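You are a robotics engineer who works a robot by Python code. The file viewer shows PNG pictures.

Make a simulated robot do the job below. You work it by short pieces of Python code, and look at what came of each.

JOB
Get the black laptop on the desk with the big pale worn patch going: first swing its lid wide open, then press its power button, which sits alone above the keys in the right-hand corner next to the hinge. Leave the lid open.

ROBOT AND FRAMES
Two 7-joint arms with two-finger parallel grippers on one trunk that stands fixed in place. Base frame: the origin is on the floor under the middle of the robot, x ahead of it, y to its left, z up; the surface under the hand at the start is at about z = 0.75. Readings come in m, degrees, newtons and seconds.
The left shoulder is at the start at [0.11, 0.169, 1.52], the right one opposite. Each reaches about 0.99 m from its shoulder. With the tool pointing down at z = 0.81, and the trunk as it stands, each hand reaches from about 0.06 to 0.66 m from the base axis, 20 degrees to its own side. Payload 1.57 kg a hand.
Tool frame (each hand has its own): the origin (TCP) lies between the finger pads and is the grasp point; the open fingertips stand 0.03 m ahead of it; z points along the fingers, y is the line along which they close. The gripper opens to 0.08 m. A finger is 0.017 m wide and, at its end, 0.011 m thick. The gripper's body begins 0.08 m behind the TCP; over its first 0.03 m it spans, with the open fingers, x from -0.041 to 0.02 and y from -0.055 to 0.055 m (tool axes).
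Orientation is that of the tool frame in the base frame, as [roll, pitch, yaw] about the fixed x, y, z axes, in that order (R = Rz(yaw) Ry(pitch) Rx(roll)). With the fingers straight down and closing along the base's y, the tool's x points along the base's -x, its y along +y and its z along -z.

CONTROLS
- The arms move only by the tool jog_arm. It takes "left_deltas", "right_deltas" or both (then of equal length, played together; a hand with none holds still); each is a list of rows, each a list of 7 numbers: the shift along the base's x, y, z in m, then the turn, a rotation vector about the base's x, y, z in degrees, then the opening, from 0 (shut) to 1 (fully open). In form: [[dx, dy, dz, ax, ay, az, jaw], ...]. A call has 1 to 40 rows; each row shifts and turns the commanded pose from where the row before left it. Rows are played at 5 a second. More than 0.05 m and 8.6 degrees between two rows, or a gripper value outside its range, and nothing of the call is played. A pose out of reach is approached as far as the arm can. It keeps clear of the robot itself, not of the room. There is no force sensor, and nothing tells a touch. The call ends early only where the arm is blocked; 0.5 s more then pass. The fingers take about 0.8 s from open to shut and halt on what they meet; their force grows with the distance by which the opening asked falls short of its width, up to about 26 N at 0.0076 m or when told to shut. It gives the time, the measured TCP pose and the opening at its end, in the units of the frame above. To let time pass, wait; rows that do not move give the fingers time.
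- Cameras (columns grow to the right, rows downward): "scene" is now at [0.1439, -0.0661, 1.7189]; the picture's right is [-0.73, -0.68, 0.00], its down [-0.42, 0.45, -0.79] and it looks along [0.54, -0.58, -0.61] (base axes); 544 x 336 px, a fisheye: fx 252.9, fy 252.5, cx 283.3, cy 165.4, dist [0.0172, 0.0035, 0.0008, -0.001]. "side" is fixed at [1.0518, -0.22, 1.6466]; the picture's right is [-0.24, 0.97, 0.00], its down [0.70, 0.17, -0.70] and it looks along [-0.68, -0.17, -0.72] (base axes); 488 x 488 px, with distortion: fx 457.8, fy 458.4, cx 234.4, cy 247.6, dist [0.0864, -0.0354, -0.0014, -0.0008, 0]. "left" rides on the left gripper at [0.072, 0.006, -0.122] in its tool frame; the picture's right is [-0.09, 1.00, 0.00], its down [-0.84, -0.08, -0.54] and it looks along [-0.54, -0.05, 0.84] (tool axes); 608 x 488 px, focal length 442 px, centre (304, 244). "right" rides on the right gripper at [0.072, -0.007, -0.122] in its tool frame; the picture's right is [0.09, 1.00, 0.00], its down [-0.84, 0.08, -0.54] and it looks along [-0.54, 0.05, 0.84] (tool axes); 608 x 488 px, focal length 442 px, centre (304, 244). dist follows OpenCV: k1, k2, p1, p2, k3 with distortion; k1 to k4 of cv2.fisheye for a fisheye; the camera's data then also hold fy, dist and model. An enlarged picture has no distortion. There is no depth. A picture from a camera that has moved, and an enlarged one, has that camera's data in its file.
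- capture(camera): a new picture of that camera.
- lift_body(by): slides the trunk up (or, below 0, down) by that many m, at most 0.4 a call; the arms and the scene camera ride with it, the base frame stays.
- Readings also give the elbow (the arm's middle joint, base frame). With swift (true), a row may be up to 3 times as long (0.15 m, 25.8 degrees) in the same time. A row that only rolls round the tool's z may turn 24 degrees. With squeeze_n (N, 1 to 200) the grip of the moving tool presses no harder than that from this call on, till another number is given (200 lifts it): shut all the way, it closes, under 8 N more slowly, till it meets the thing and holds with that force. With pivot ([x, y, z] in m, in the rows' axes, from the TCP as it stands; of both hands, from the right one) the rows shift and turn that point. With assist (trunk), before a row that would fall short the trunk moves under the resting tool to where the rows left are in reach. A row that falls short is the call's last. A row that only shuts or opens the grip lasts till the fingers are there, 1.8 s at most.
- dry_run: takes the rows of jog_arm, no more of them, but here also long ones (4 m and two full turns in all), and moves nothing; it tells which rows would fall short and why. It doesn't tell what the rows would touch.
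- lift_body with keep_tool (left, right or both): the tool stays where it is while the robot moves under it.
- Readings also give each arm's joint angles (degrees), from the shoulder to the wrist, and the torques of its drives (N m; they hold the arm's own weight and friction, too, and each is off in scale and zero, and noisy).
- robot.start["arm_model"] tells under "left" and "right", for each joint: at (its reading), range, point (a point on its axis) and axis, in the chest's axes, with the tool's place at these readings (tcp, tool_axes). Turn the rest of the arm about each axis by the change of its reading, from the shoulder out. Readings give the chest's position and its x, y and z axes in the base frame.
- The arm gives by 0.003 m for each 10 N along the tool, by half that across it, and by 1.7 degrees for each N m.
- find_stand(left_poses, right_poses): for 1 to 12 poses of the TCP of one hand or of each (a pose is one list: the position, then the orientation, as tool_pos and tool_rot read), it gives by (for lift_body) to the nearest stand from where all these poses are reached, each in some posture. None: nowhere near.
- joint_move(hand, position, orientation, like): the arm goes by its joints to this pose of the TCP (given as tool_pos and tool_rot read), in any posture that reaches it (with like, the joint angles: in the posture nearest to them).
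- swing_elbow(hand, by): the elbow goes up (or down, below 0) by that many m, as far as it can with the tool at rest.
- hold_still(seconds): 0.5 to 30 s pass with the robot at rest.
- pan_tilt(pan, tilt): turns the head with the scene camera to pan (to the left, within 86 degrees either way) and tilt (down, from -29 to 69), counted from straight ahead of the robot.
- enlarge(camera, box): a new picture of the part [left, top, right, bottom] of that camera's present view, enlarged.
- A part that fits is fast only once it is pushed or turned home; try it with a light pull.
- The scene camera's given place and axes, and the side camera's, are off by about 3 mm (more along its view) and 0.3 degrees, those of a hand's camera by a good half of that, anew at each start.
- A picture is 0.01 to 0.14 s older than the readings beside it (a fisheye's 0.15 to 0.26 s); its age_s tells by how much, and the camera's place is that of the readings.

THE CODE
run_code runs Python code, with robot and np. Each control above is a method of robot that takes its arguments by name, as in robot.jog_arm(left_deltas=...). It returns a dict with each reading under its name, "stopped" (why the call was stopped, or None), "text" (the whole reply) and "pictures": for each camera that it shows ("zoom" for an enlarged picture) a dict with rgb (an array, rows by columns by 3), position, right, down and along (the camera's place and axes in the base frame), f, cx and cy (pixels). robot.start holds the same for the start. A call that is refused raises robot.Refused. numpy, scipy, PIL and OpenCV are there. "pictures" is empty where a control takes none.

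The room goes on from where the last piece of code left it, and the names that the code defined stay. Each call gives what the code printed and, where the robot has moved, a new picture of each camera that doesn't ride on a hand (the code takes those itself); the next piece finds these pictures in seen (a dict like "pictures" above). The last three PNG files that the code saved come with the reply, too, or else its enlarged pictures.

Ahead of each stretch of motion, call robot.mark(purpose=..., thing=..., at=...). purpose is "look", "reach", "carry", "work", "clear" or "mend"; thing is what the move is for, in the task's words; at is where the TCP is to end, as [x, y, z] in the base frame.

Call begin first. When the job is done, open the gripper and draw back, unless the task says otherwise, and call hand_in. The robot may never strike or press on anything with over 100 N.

Request:
begin()

```text
The code runs in /workdir/runs/start0.
t: 0.0
left_tool_pos: [0.5877, -0.0862, 1.2524]
left_tool_rot: [180.0, -0.1, -180.0]
left_opening: 0.0801
left_joint angles: [21.2, 36.3, -30.7, 5.2, 18.8, -39.5, 48.2]
left_joint torques: [0.16, 9.03, 3.08, 4.14, 0.04, 0.12, 0.11]
left_elbow: [0.4568, 0.0565, 1.4697]
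right_tool_pos: [0.2926, -0.7148, 1.1281]
right_tool_rot: [179.8, -0.1, 180.0]
right_opening: 0.0799
right_joint angles: [30.7, 32.4, 27.5, 1.3, -5.7, -33.1, -86.4]
right_joint torques: [0.3, 11.47, -1.93, 2.06, 0.14, -0.02, 0.03]
right_elbow: [0.2768, -0.5182, 1.3974]
trunk travel left (down, up): [-0.834, 0.056]
chest position: [0.0043, -0.0033, 1.4351]
chest axes: [[1.0, 0.0002, -0.0027], [-0.0002, 1.0, 0.0017], [0.0027, -0.0017, 1.0]]
head pan, tilt: [-46.8, 37.5]
at 0 s; pictures: scene, side
```

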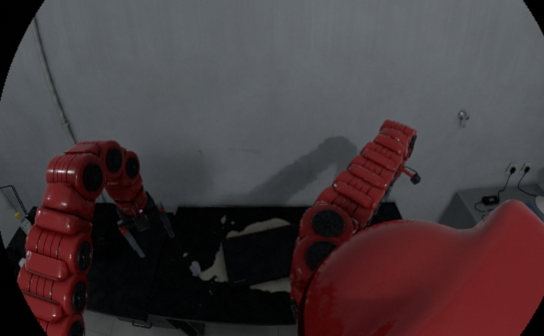

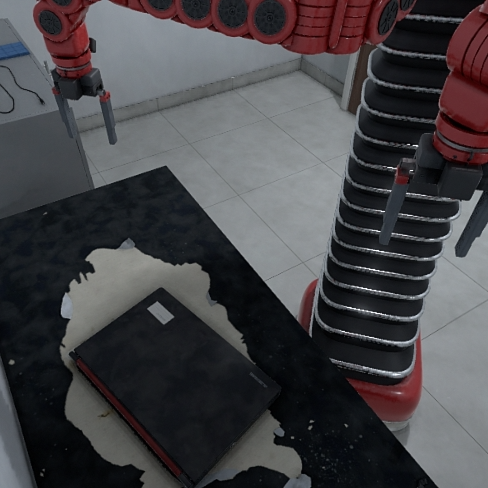

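```python
import pprint
s=robot.start
for k,v in s.items():
    if k not in('pictures',): 
        print(k, ':', v if k!='arm_model' else '')
pprint.pprint(s['arm_model'])
for c,p in s['pictures'].items():
    print(c,{k:v for k,v in p.items() if k!='rgb'})
r=robot.enlarge(camera='side',box=[40,250,300,488])
print(r['text'])
print({k:v for k,v in r['pictures']['zoom'].items() if k!='rgb'}, r['pictures']['zoom']['rgb'].shape)
r2=robot.enlarge(camera='scene',box=[180,190,340,320])
print(r2['text'])
```

```text
stopped : None
text : t: 0.0
left_tool_pos: [0.5877, -0.0862, 1.2524]
left_tool_rot: [180.0, -0.1, -180.0]
left_opening: 0.0801
left_joint angles: [21.2, 36.3, -30.7, 5.2, 18.8, -39.5, 48.2]
left_joint torques: [0.16, 9.03, 3.08, 4.14, 0.04, 0.12, 0.11]
left_elbow: [0.4568, 0.0565, 1.4697]
right_tool_pos: [0.2926, -0.7148, 1.1281]
right_tool_rot: [179.8, -0.1, 180.0]
right_opening: 0.0799
right_joint angles: [30.7, 32.4, 27.5, 1.3, -5.7, -33.1, -86.4]
right_joint torques: [0.3, 11.47, -1.93, 2.06, 0.14, -0.02, 0.03]
right_elbow: [0.2768, -0.5182, 1.3974]
trunk travel left (down, up): [-0.834, 0.056]
chest position: [0.0043, -0.0033, 1.4351]
chest axes: [[1.0, 0.0002, -0.0027], [-0.0002, 1.0, 0.0017], [0.0027, -0.0017, 1.0]]
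head pan, tilt: [-46.8, 37.5]
t : 0.0
left_tool_pos : [0.5877, -0.0862, 1.2524]
left_tool_rot : [180.0, -0.1, -180.0]
left_opening : 0.0801
left_joint angles : [21.2, 36.3, -30.7, 5.2, 18.8, -39.5, 48.2]
left_joint torques : [0.16, 9.03, 3.08, 4.14, 0.04, 0.12, 0.11]
left_elbow : [0.4568, 0.0565, 1.4697]
right_tool_pos : [0.2926, -0.7148, 1.1281]
right_tool_rot : [179.8, -0.1, 180.0]
right_opening : 0.0799
right_joint angles : [30.7, 32.4, 27.5, 1.3, -5.7, -33.1, -86.4]
right_joint torques : [0.3, 11.47, -1.93, 2.06, 0.14, -0.02, 0.03]
right_elbow : [0.2768, -0.5182, 1.3974]
trunk travel left (down, up) : [-0.834, 0.056]
chest position : [0.0043, -0.0033, 1.4351]
chest axes : [[1.0, 0.0002, -0.0027], [-0.0002, 1.0, 0.0017], [0.0027, -0.0017, 1.0]]
head pan, tilt : [-46.8, 37.5]
arm_model : 
{'left': {'at': [21.17, 36.27, -30.72, 5.21, 18.79, -39.54, 48.23],
          'axis': [[-0.0027, 0.0017, 1.0],
                   [1.0835, -2.7975, 0.0077],
                   [-0.6062, -0.2296, 1.892],
                   [-2.4081, -2.9859, -1.1339],
                   [-0.5826, 0.6534, -0.4834],
                   [-2.2375, -1.9984, -0.0048],
                   [-0.0044, 0.0026, 1.0]],
          'point': [[0.1059, 0.172, 0.0856],
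                    [0.1893, 0.2038, -0.063],
                    [0.2944, 0.2131, -0.0282],
                    [0.4526, 0.0607, 0.0369],
                    [0.4862, 0.0231, 0.0648],
                    [0.5803, -0.0822, 0.0363],
                    [0.5805, -0.0824, -0.0237]],
          'range': [[-141.0, 141.0],
                    [-24.0, 37.0],
                    [-36.0, 36.0],
                    [-17.0, 37.0],
                    [-164.0, 164.0],
                    [-39.0, 39.0],
                    [-172.0, 172.0]],
          'slides': [False, False, False, False, False, False, False],
          'tcp': [0.5812, -0.0828, -0.1787],
          'tool_axes': [[-1.0, -0.0001, -0.0044],
                        [-0.0001, 1.0, -0.0026],
                        [0.0044, -0.0026, -1.0]]},
 'right': {'at': [30.7, 32.35, 27.48, 1.31, -5.75, -33.07, -86.38],
           'axis': [[0.0027, -0.0017, -1.0],
                    [-1.5319, -2.5794, 0.0003],
                    [0.2165, -0.1288, -1.9841],
                    [-3.9661, -0.3162, -0.4123],
                    [0.0616, -0.9847, 0.1629],
                    [-2.994, -0.1894, -0.0128],
                    [0.0044, -0.0025, -1.0]],
           'point': [[0.1059, -0.1668, 0.0861],
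                     [0.1776, -0.2094, -0.0718],
                     [0.2567, -0.2873, -0.0582],
                     [0.2724, -0.5157, -0.0337],
                     [0.2759, -0.5724, -0.0243],
                     [0.2849, -0.7102, -0.0867],
                     [0.2852, -0.7103, -0.1467]],
           'range': [[-141.0, 141.0],
                     [-24.0, 37.0],
                     [-36.0, 36.0],
                     [-17.0, 37.0],
                     [-164.0, 164.0],
                     [-39.0, 39.0],
                     [-172.0, 172.0]],
           'slides': [False, False, False, False, False, False, False],
           'tcp': [0.2859, -0.7107, -0.3017],
           'tool_axes': [[-1.0, 0.0, -0.0044],
                         [0.0, 1.0, -0.0025],
                         [0.0044, -0.0025, -1.0]]}}
scene {'position': array([ 0.1439, -0.0661,  1.7189]), 'right': array([-0.7292, -0.6843,  0.0008]), 'down': array([-0.4188,  0.4455, -0.7913]), 'along': array([ 0.5411, -0.5774, -0.6114]), 'f': 252.9, 'cx': 283.3, 'cy': 165.4, 'fy': 252.5, 'dist': array([ 0.0172,  0.0035,  0.0008, -0.001 ]), 'model': 'fisheye', 'age_s': 0.213}
right {'position': array([ 0.2197, -0.7202,  1.2494]), 'right': array([-0.0912,  0.9958,  0.0021]), 'down': array([0.837 , 0.0756, 0.542 ]), 'along': array([ 0.5396,  0.0512, -0.8403]), 'f': 441.5, 'cx': 304.0, 'cy': 244.0, 'age_s': 0.039}
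left {'position': array([ 0.5163, -0.0801,  1.3735]), 'right': array([9.240e-02, 9.957e-01, 7.000e-04]), 'down': array([ 0.8375, -0.0781,  0.5408]), 'along': array([ 0.5386, -0.0494, -0.8411]), 'f': 441.5, 'cx': 304.0, 'cy': 244.0, 'age_s': 0.043}
side {'position': array([ 1.0518, -0.22  ,  1.6466]), 'right': array([-0.2385,  0.9711,  0.    ]), 'down': array([ 0.6968,  0.1711, -0.6965]), 'along': array([-0.6764, -0.1661, -0.7175]), 'f': 457.8, 'cx': 234.4, 'cy': 247.6, 'fy': 458.4, 'dist': array([ 0.0864, -0.0354, -0.0014, -0.0008,  0.    ]), 'model': 'radial', 'age_s': 0.044}
1.90 times; it has an f, cx and cy of its own
{'position': array([ 1.0518, -0.22  ,  1.6466]), 'right': array([-0.2385,  0.9711,  0.    ]), 'down': array([ 0.6968,  0.1711, -0.6965]), 'along': array([-0.6764, -0.1661, -0.7175]), 'f': 869.1, 'cx': 363.5, 'cy': 18.0, 'age_s': 0.044} (488, 488, 3)
2.85 times; it has an f, cx and cy of its own
at 0 s; pictures: 002_zoom.png, 003_zoom.png
```

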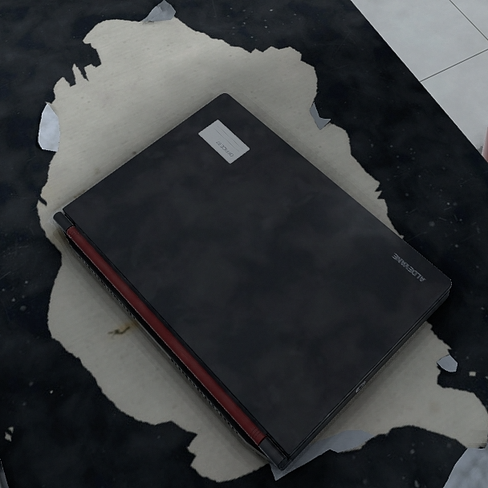

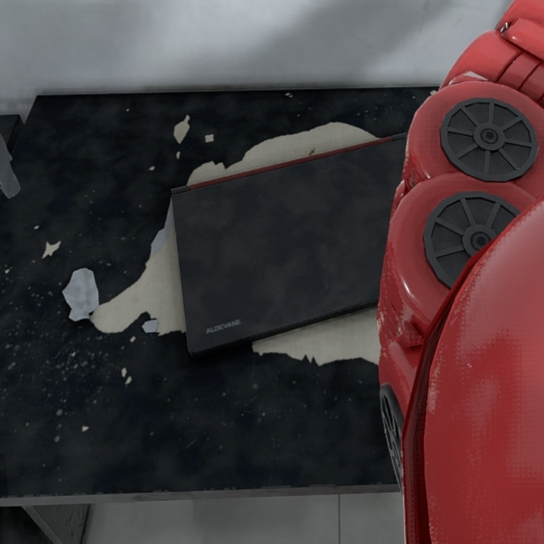

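```python
import cv2
from PIL import Image
def ray(p,u,v):
    f=p['f'];fy=p.get('fy',f)
    m=p.get('model')
    if m=='fisheye':
        K=np.array([[f,0,p['cx']],[0,fy,p['cy']],[0,0,1.]])
        x,y=cv2.fisheye.undistortPoints(np.array([[[u,v]]],float),K,np.array(p['dist'],float))[0,0]
    elif m=='radial':
        K=np.array([[f,0,p['cx']],[0,fy,p['cy']],[0,0,1.]])
        x,y=cv2.undistortPoints(np.array([[[u,v]]],float),K,np.array(p['dist'],float))[0,0]
    else:
        x=(u-p['cx'])/f;y=(v-p['cy'])/fy
    d=np.array(p['right'])*x+np.array(p['down'])*y+np.array(p['along'])
    return np.array(p['position'],float),d/np.linalg.norm(d)
def onz(p,u,v,z):
    o,d=ray(p,u,v);return o+d*(z-o[2])/d[2]
def tri(obs):
    A=np.zeros((3,3));b=np.zeros(3);R=[]
    for p,u,v in obs:
        o,d=ray(p,u,v);M=np.eye(3)-np.outer(d,d);A+=M;b+=M@o;R.append((o,M))
    X=np.linalg.solve(A,b)
    return X,[float(np.linalg.norm(M@(X-o))) for o,M in R]
def proj(p,X):
    X=np.array(X,float)-p['position']
    c=np.array([X@p['right'],X@p['down'],X@p['along']])
    f=p['f'];fy=p.get('fy',f);m=p.get('model')
    K=np.array([[f,0,p['cx']],[0,fy,p['cy']],[0,0,1.]])
    if m=='fisheye':
        return cv2.fisheye.projectPoints(c.reshape(1,1,3),np.zeros(3),np.zeros(3),K,np.array(p['dist'],float))[0].ravel()
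    if m=='radial':
        return cv2.projectPoints(c.reshape(1,1,3),np.zeros(3),np.zeros(3),K,np.array(p['dist'],float))[0].ravel()
    return np.array([c[0]/c[2]*f+p['cx'],c[1]/c[2]*fy+p['cy']])
def save(p,name,gamma=1.0,scale=1):
    im=p['rgb'] if isinstance(p,dict) else p
    im=(255*(im/255.)**gamma).astype(np.uint8)
    if scale!=1: im=cv2.resize(im,None,fx=scale,fy=scale,interpolation=cv2.INTER_CUBIC)
    Image.fromarray(im).save(name)
np.set_printoptions(precision=4,suppress=True)
zs=r['pictures']['zoom'];zc=r2['pictures']['zoom']
L0=robot.capture(camera='left')['pictures']['left']
R0=robot.capture(camera='right')['pictures']['right']
save(L0,'L0.png',0.6);save(R0,'R0.png',0.6)
# corners
print(tri([(zs,452,283),(zc,189,352)]))
print(tri([(zs,281,469),(zc,171,189)]))
for uv in [(452,283),(281,469),(226,93),(53,214)]:
    print(onz(zs,*uv,0.775))
```

```text
(array([ 0.5922, -0.2333,  0.7708]), [0.0008872665266859353, 0.0008872665266858763])
(array([ 0.8136, -0.3595,  0.7683]), [0.0015257201967683444, 0.0015257201967683854])
[ 0.5942 -0.2341  0.775 ]
[ 0.8158 -0.3569  0.775 ]
[ 0.4033 -0.5618  0.775 ]
[ 0.6192 -0.6928  0.775 ]
at 0 s; pictures: L0.png, R0.png
```

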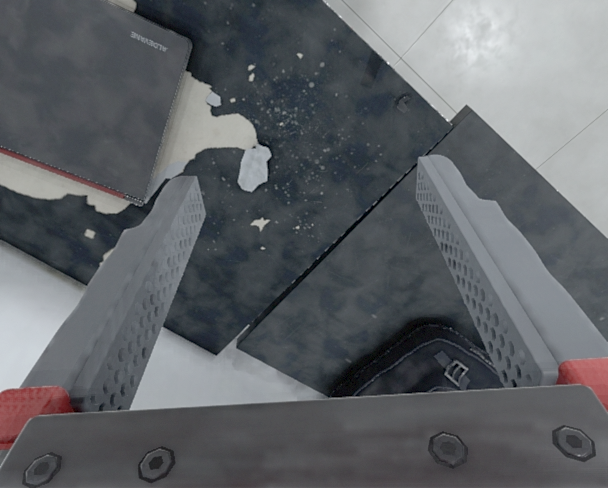

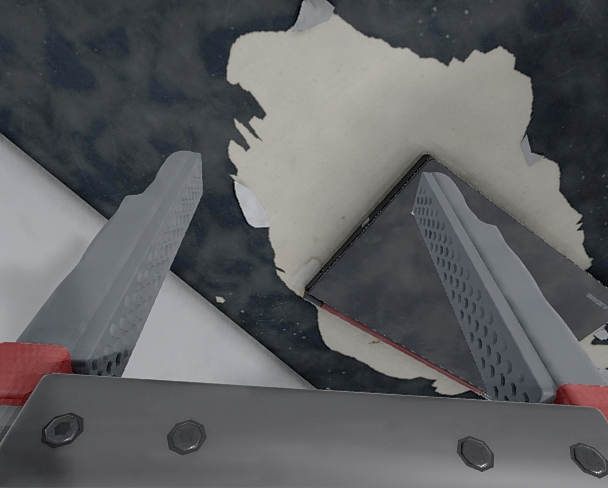

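```python
a=robot.enlarge(camera='scene',box=[220,245,300,300])['pictures']['zoom']
b=robot.enlarge(camera='right',box=[370,130,480,240])['pictures']['zoom']
c=robot.enlarge(camera='left',box=[110,0,230,120])['pictures']['zoom']
save(a,'a.png',0.5,2);save(b,'b.png',0.55,2);save(c,'c.png',0.55,2)
```

```text
at 0 s; pictures: a.png, b.png, c.png
```

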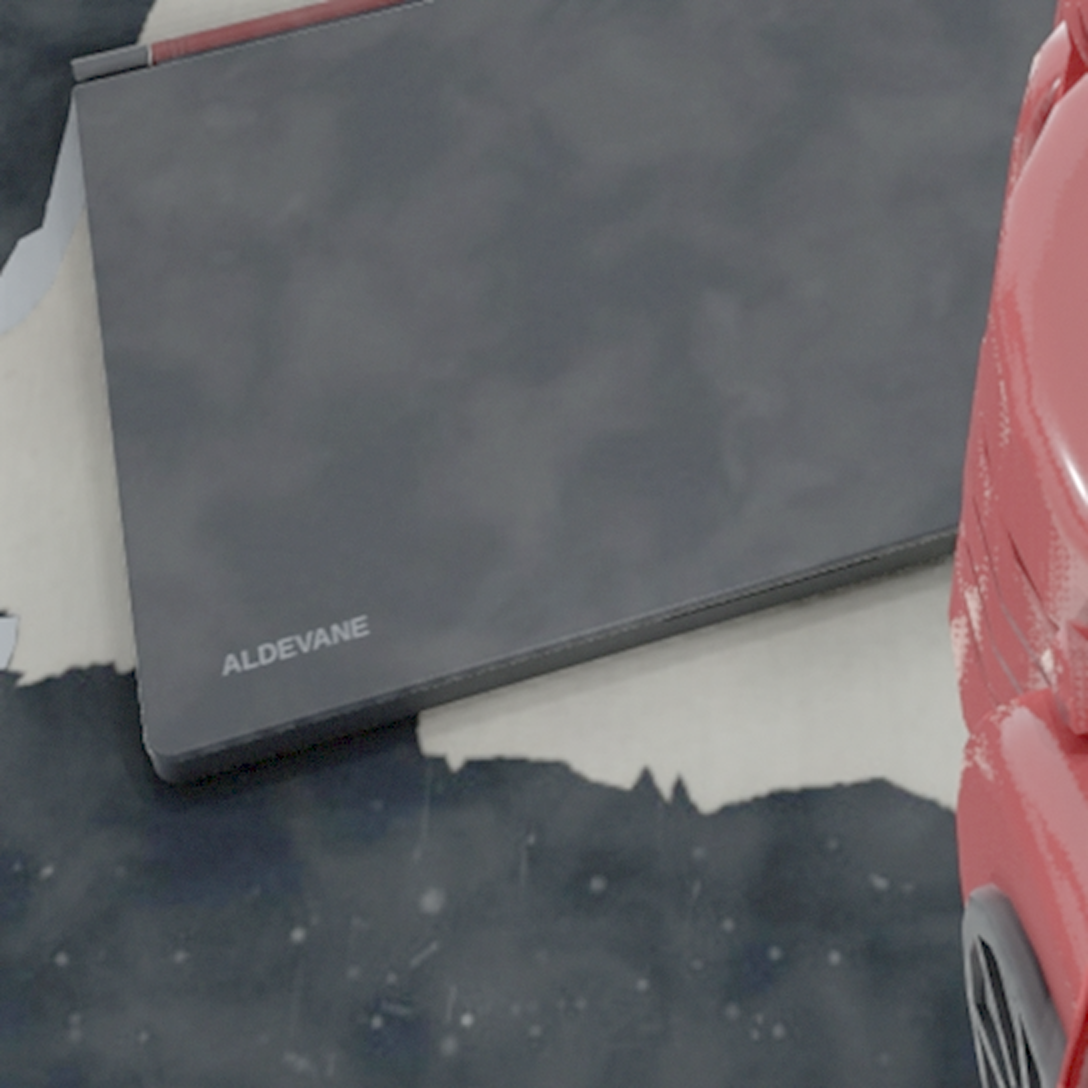

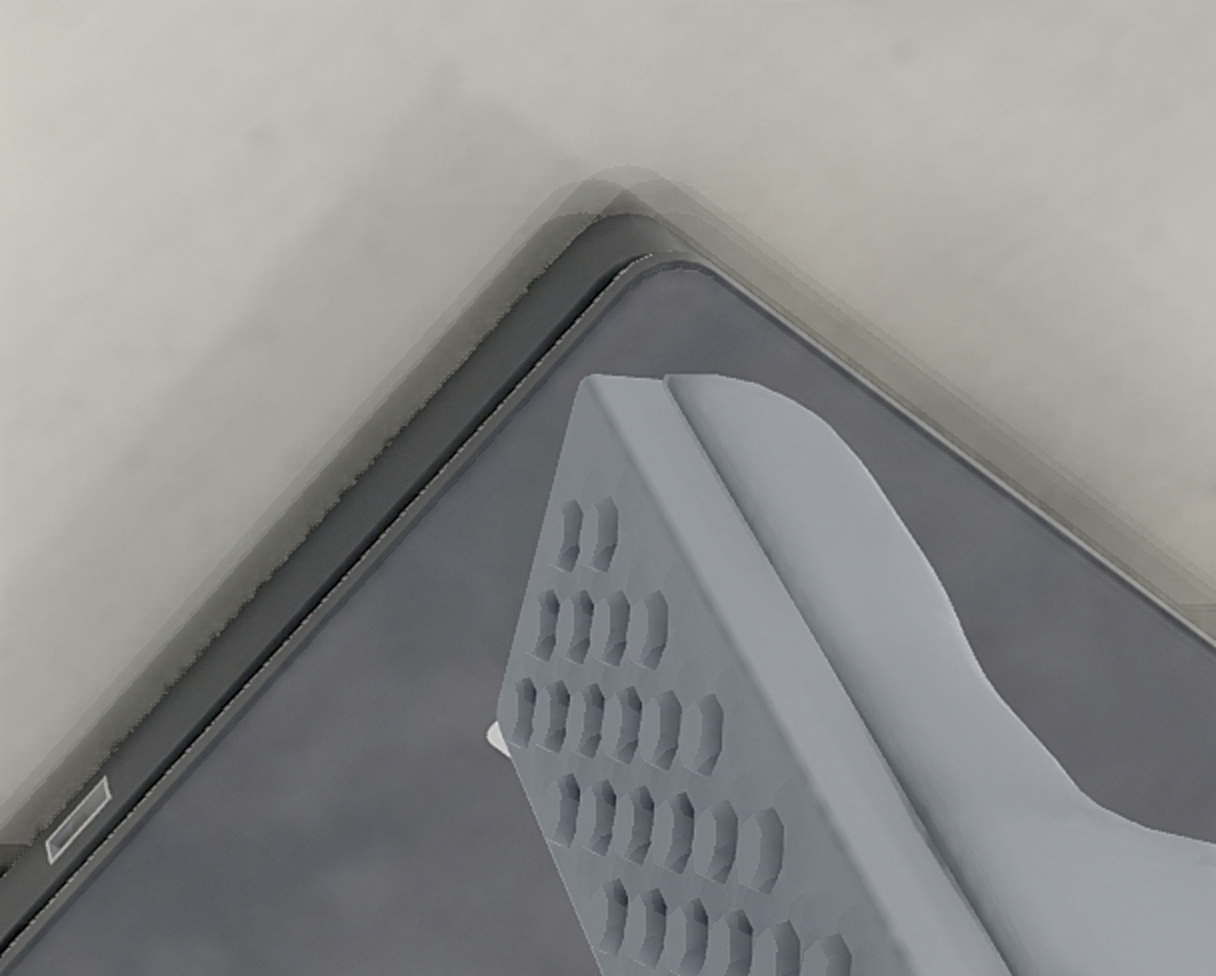

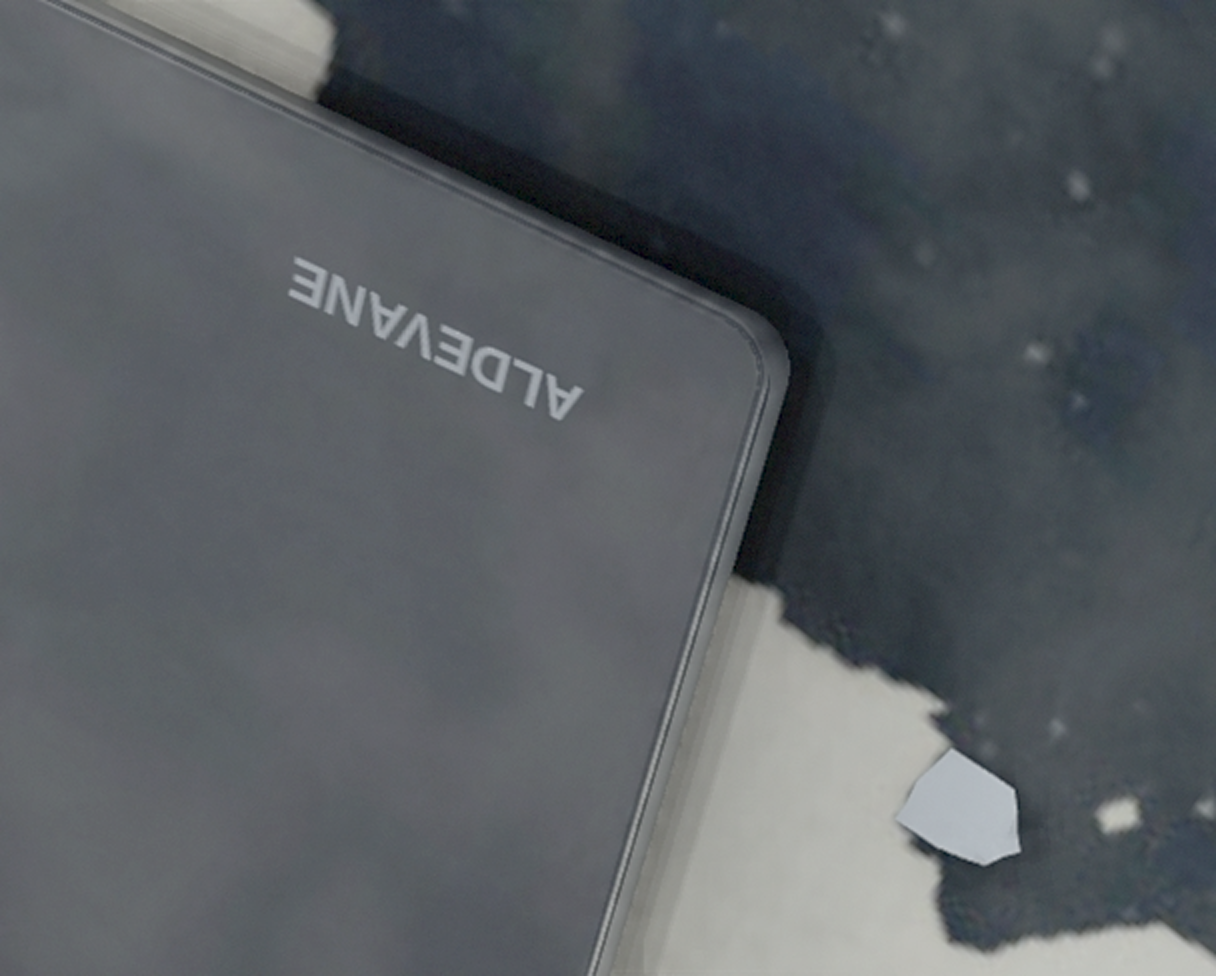

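```python
a1=robot.enlarge(camera='scene',box=[255,262,300,292])['pictures']['zoom']
b1=robot.enlarge(camera='side',box=[215,370,295,450])['pictures']['zoom']
c1=robot.enlarge(camera='side',box=[160,420,240,488])['pictures']['zoom']
save(a1,'a.png',0.5,2);save(b1,'b.png',0.5,2);save(c1,'c.png',0.5,2)
print(a1['f'],b1['f'],c1['f'])
```

```text
2029.4 2809.0 2829.4
at 0 s; pictures: a.png, b.png, c.png
```

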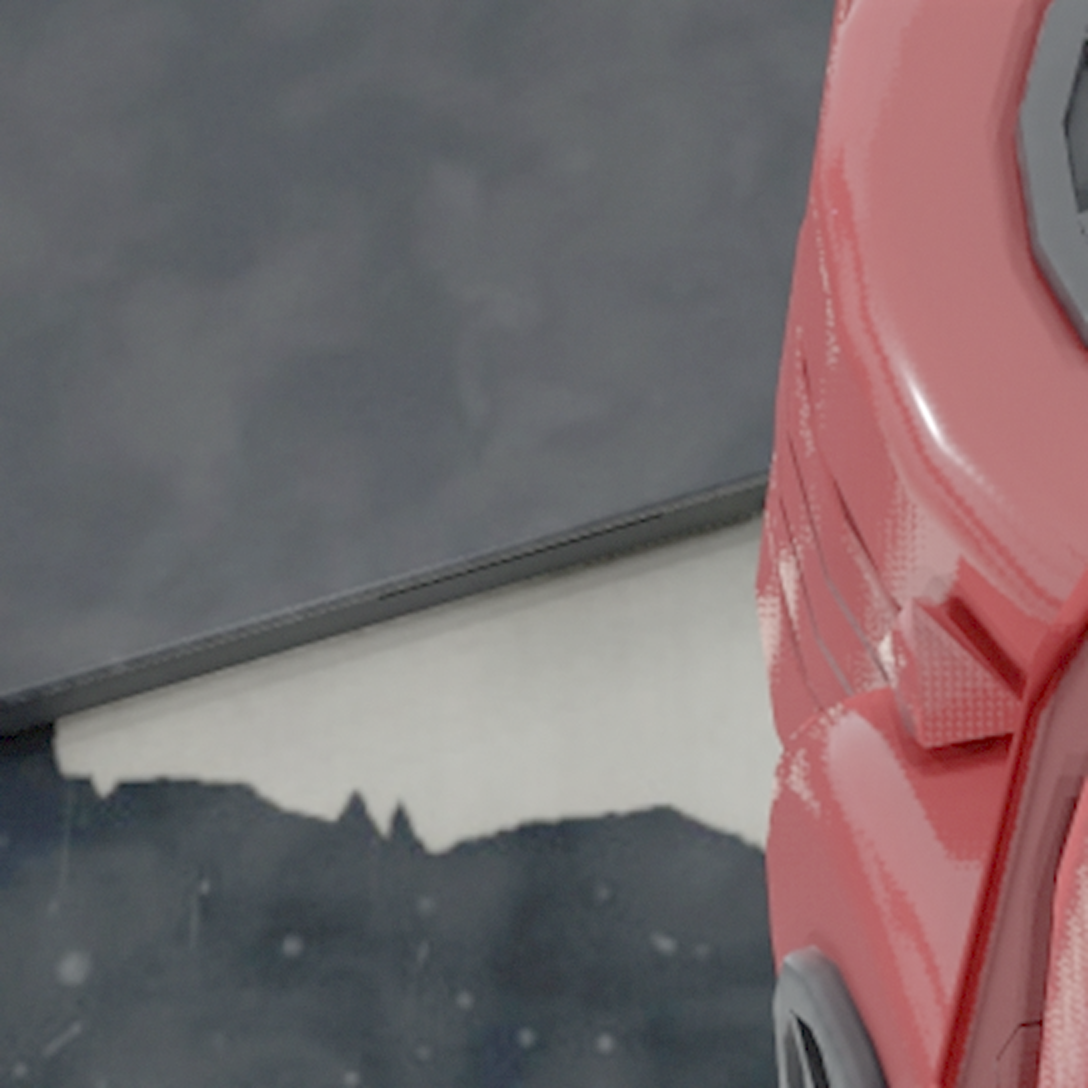

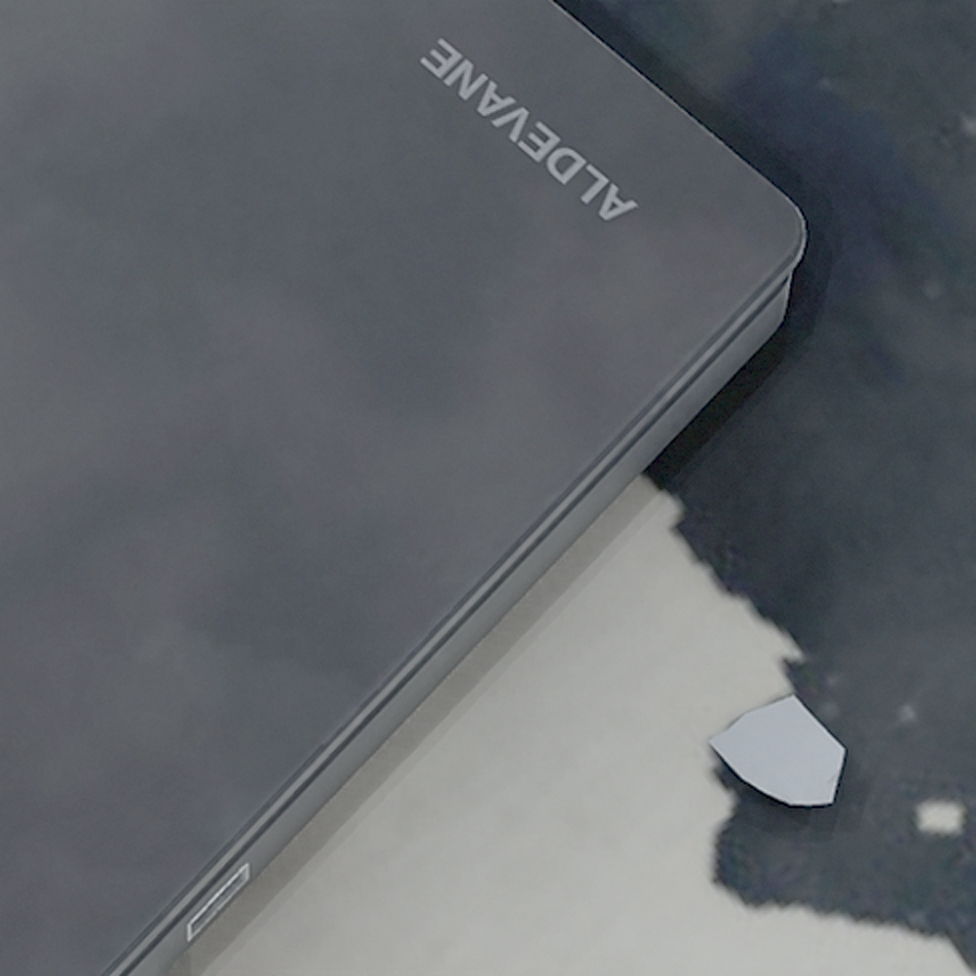

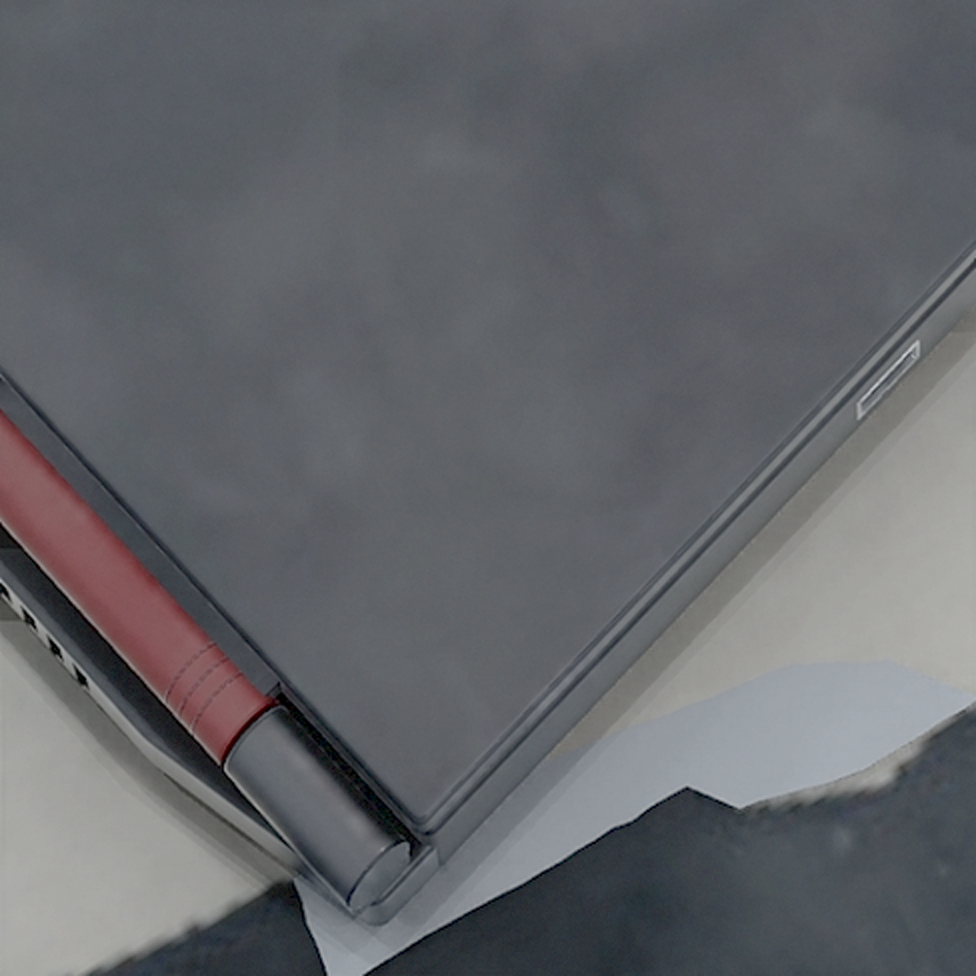

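```python
a2=robot.enlarge(camera='side',box=[185,305,265,385])['pictures']['zoom']
b2=robot.enlarge(camera='right',box=[500,210,608,310])['pictures']['zoom']
c2=robot.enlarge(camera='side',box=[60,275,180,395])['pictures']['zoom']
save(a2,'a.png',0.5,2);save(b2,'b.png',0.5,2);save(c2,'c.png',0.5,2)
for uv in [(380,598),(662,514)]:
    print(onz(a1,uv[0]/2,uv[1]/2,0.768))
```

```text
[ 0.5104 -0.3667  0.768 ]
[ 0.4758 -0.4267  0.768 ]
at 0 s; pictures: a.png, b.png, c.png
```

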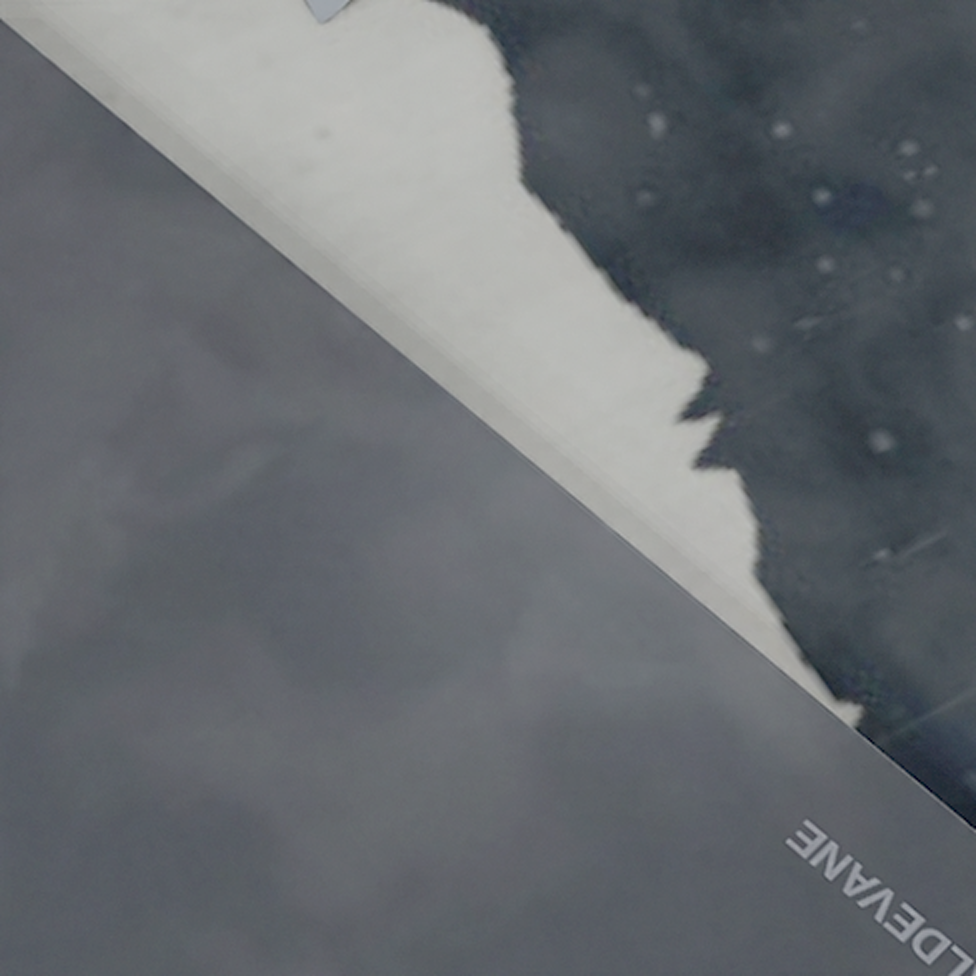

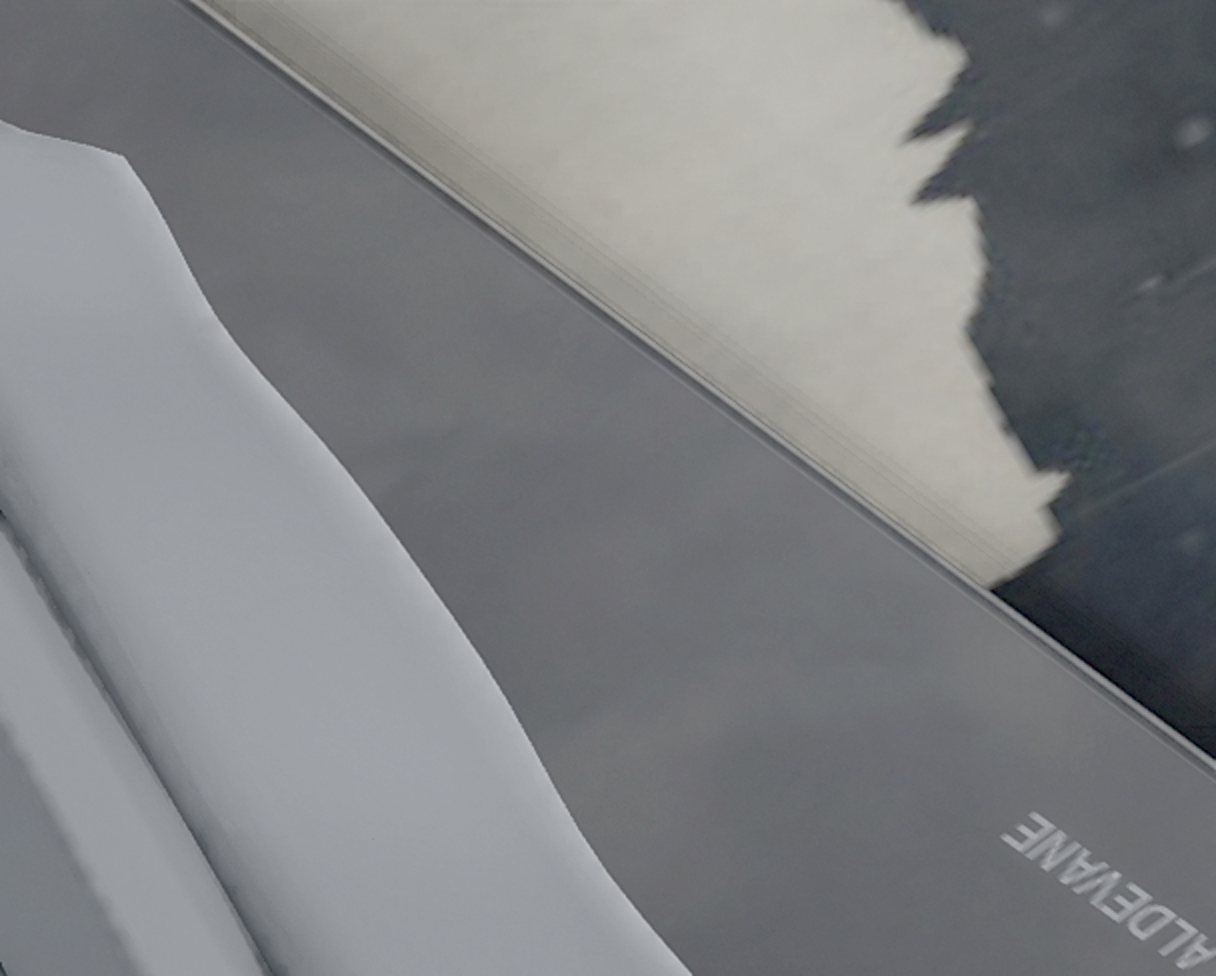

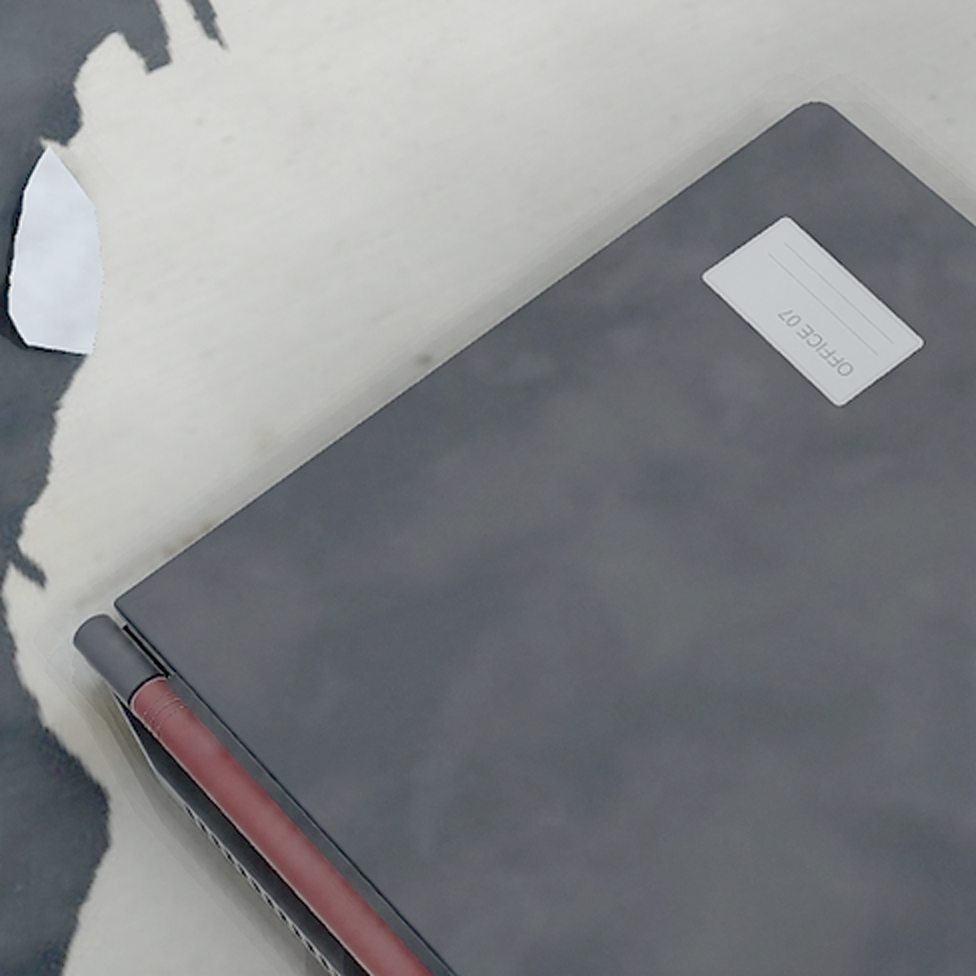

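```python
def T2(*obs):
    X,e=tri([(p,(u+.5)/2-.5,(v+.5)/2-.5) for p,u,v in obs]);print(X,np.round(e,4));return X
print('desk')
T2((a,647,766),(a2,693,466),(b2,911,203))
T2((a,679,775),(a2,679,420),(b2,904,141))
T2((a,647,766),(b2,911,203))
T2((a2,693,466),(b2,911,203))
T2((c,897,820),(b1,709,743))
print('logo E top right / A bottom-left')
T2((a,366,615),(c,289,294),(b1,420,62),(b2,1002,838))
T2((c,289,294),(b2,1002,838))
T2((a,222,675),(c,583,386),(b1,637,208))
print('hinge ends')
for z in (0.765,0.77,0.775):
    print(z,onz(c1,381/2,874/2,z),onz(c2,88/2,630/2,z))
# lid edges on z plane
for z in (0.77,0.773):
    print('z',z)
    print(' side front',onz(a2,0,18/2,z),onz(a2,975/2,828/2,z))
    print(' right front',onz(b2,185/2,0,z),onz(b2,1215/2,768/2,z))
    print(' left front',onz(c,45/2,0,z),onz(c,720/2,305/2,z))
    print(' scene front',onz(a,185/2,752/2,z),onz(a,950/2,527/2,z))
```

```text
desk
[ 0.4897 -0.337   0.7492] [0.0012 0.0047 0.0051]
[ 0.4806 -0.3419  0.7491] [0.0012 0.0046 0.0051]
[ 0.4859 -0.3363  0.755 ] [0.0013 0.0013]
[ 0.4901 -0.3362  0.7487] [0.0048 0.0048]
[ 0.669  -0.2342  0.7416] [0.0011 0.0011]
logo E top right / A bottom-left
[ 0.5755 -0.3007  0.776 ] [0.0017 0.0008 0.0049 0.0054]
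[ 0.5733 -0.298   0.7788] [0.0017 0.0017]
[ 0.5942 -0.2618  0.7706] [0.0014 0.002  0.0012]
hinge ends
0.765 [ 0.8073 -0.3586  0.765 ] [ 0.6147 -0.6936  0.765 ]
0.77 [ 0.8087 -0.3578  0.77  ] [ 0.6172 -0.6909  0.77  ]
0.775 [ 0.8101 -0.3571  0.775 ] [ 0.6197 -0.6882  0.775 ]
z 0.77
 side front [ 0.4409 -0.4905  0.77  ] [ 0.5661 -0.2729  0.77  ]
 right front [ 0.4559 -0.4521  0.77  ] [ 0.5631 -0.2651  0.77  ]
 left front [ 0.5339 -0.3259  0.77  ] [ 0.5834 -0.2367  0.77  ]
 scene front [ 0.5855 -0.2405  0.77  ] [ 0.4648 -0.4489  0.77  ]
z 0.773
 side front [ 0.443  -0.4895  0.773 ] [ 0.5678 -0.2728  0.773 ]
 right front [ 0.4545 -0.4538  0.773 ] [ 0.5609 -0.268   0.773 ]
 left front [ 0.5338 -0.3247  0.773 ] [ 0.5831 -0.2359  0.773 ]
 scene front [ 0.5841 -0.2399  0.773 ] [ 0.4638 -0.4477  0.773 ]
at 0 s; pictures: none, as the robot has not moved
```

```python
g1=robot.enlarge(camera='side',box=[360,130,488,270])['pictures']['zoom']
g2=robot.enlarge(camera='side',box=[10,0,160,150])['pictures']['zoom']
g3=robot.enlarge(camera='scene',box=[100,170,190,270])['pictures']['zoom']
save(g1,'a.png',0.7,2);save(g2,'b.png',0.7,2);save(g3,'c.png',0.6,2)
```

```text
at 0 s; pictures: a.png, b.png, c.png
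```

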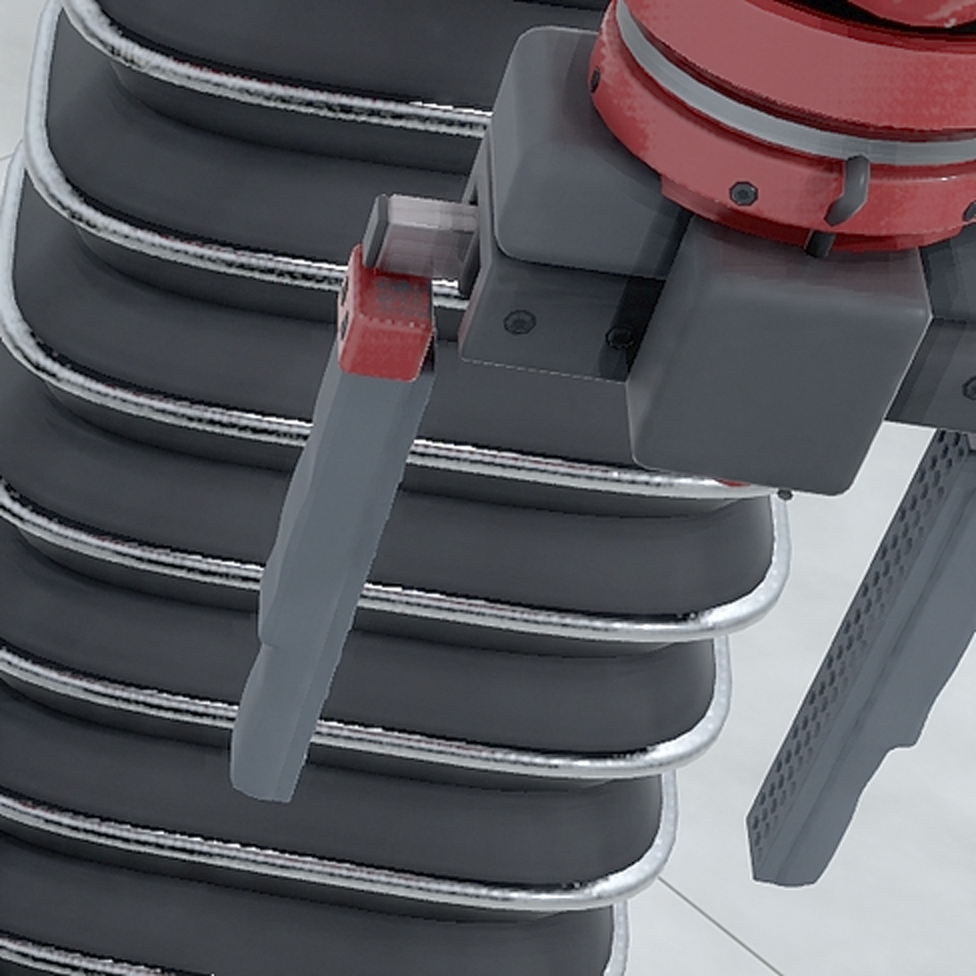

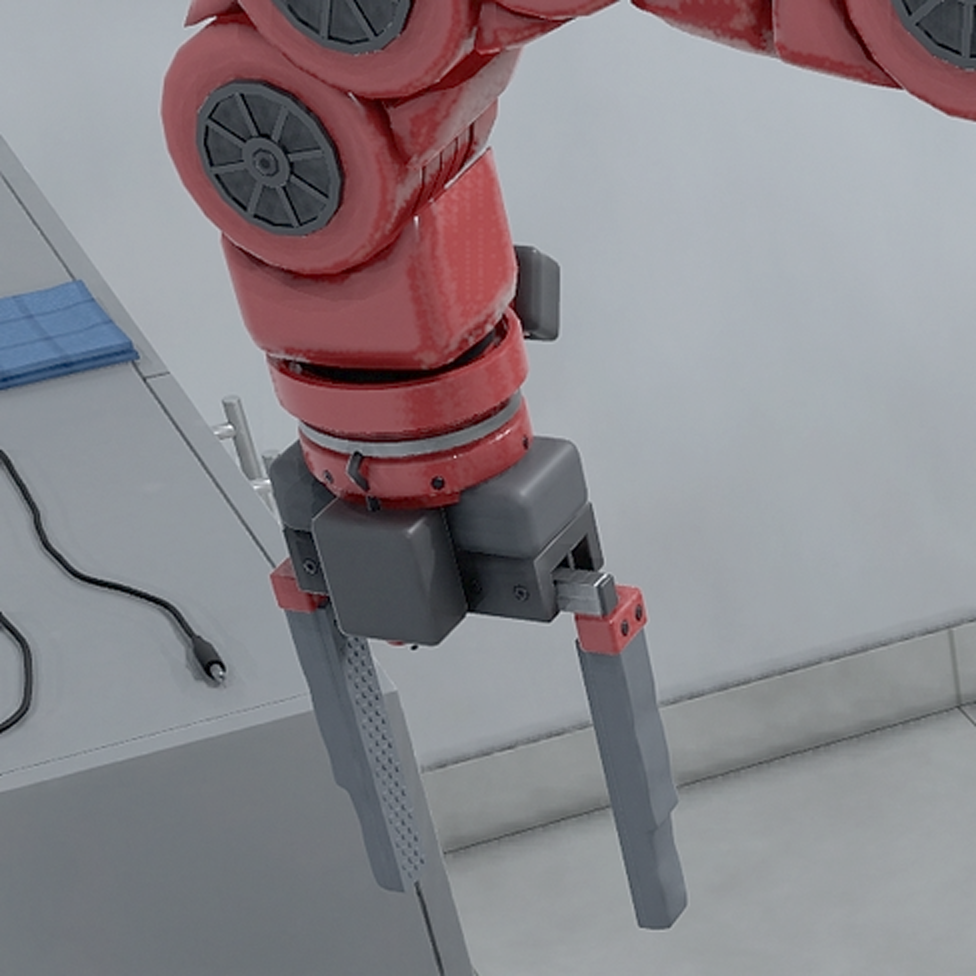

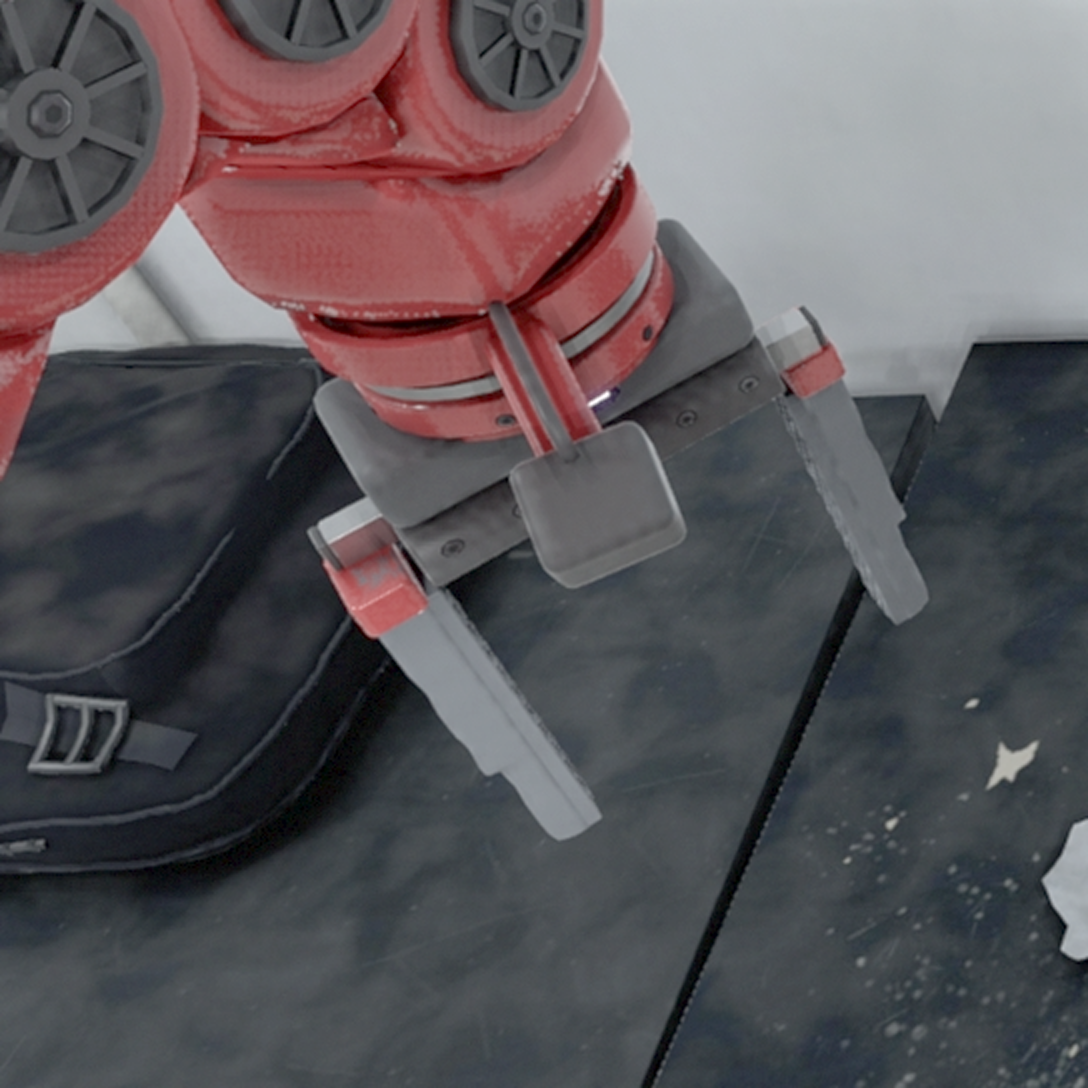

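```python
from scipy.spatial.transform import Rotation as Rot
def Rm(rpy): return Rot.from_euler('xyz',rpy,degrees=True).as_matrix()
def rpy(R): return Rot.from_matrix(R).as_euler('xyz',degrees=True)
Rr=Rm(s['right_tool_rot']);Pr=np.array(s['right_tool_pos'])
def tool_on(p,u,v,R,P,ax,val):
    o,d=ray(p,u,v);o=R.T@(o-P);d=R.T@d
    return o+d*(val-o[ax])/d[ax]
for uv in [(590,378),(497,722),(600,975),(890,975)]:
    print(tool_on(b,uv[0]/2,uv[1]/2,Rr,Pr,1,0.04))
for uv in [(590,378),(665,380),(720,378),(790,400),(850,460),(930,580),(970,660),(1090,805),(1215,845)]:
    print('side',tool_on(b,uv[0]/2,uv[1]/2,Rr,Pr,0,0.0085))
S=s['pictures']['side'];C=s['pictures']['scene']
print('desk near edge',onz(S,167,166,0.749),onz(S,300,322,0.749),onz(S,440,487,0.749))
print('desk far edge',onz(zc,40,96,0.749),onz(zc,430,87,0.749))
print('desk right edge',onz(S,0,218,0.749))
print('wall', onz(R0,0,133,0.749),onz(R0,315,388,0.749))
```

```text
[0.0167 0.04   0.016 ]
[0.0016 0.04   0.0166]
[ 0.0013  0.04   -0.0018]
[ 0.0156  0.04   -0.0243]
side [0.0085 0.0465 0.036 ]
side [0.0085 0.05   0.0365]
side [0.0085 0.0526 0.0373]
side [0.0085 0.0552 0.0355]
side [0.0085 0.0562 0.0296]
side [0.0085 0.0562 0.0184]
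side [0.0085 0.0557 0.0115]
side [0.0085 0.0567 0.0006]
side [ 0.0085  0.0604 -0.0016]
desk near edge [-0.1035 -0.7315  0.749 ] [ 0.4056 -0.2196  0.749 ] [0.6943 0.0689 0.749 ]
desk far edge [ 1.1609 -0.3215  0.749 ] [ 0.6653 -0.8172  0.749 ]
desk right edge [ 0.2515 -1.1044  0.749 ]
wall [ 0.4202 -1.0546  0.749 ] [ 0.8309 -0.6443  0.749 ]
at 0 s; pictures: none, as the robot has not moved
```

```python
f1=robot.enlarge(camera='right',box=[120,135,230,245])['pictures']['zoom']
save(f1,'a.png',0.7,2)
print({k:v for k,v in f1.items() if k!='rgb'})
def toolcam(p,R,P):
    return dict(p,position=R.T@(p['position']-P),right=R.T@p['right'],down=R.T@p['down'],along=R.T@p['along'])
tc=toolcam(R0,Rr,Pr);print({k:v for k,v in tc.items() if k!='rgb'})
for X in [(0.0085,0.04,0.03),(-0.0085,0.04,0.03),(0.0085,-0.04,0.03),(-0.0085,-0.04,0.03)]:
    print(X,proj(tc,X),2*proj(toolcam(b,Rr,Pr),X),2*proj(toolcam(f1,Rr,Pr),X))
```

```text
{'position': array([ 0.2197, -0.7202,  1.2494]), 'right': array([-0.0912,  0.9958,  0.0021]), 'down': array([0.837 , 0.0756, 0.542 ]), 'along': array([ 0.5396,  0.0512, -0.8403]), 'f': 1958.8, 'cx': 876.3, 'cy': 483.6, 'age_s': 0.039}
{'position': array([ 0.0731, -0.005 , -0.1212]), 'right': array([0.0912, 0.9958, 0.0015]), 'down': array([-0.8361,  0.0775, -0.5432]), 'along': array([-0.5411,  0.0483,  0.8395]), 'f': 441.5, 'cx': 304.0, 'cy': 244.0, 'age_s': 0.039}
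(0.0085, 0.04, 0.03) [409.2958 177.7413] [468.7301 423.4609] [2686.9301  379.2609]
(-0.0085, 0.04, 0.03) [399.7548 217.4767] [384.069  776.0481] [2602.269   731.8481]
(0.0085, -0.04, 0.03) [192.2823 159.0579] [-1456.9141   257.6757] [761.2859 213.4757]
(-0.0085, -0.04, 0.03) [194.3075 200.7136] [-1438.9435   627.3027] [779.2565 583.1027]
at 0 s; pictures: a.png
```

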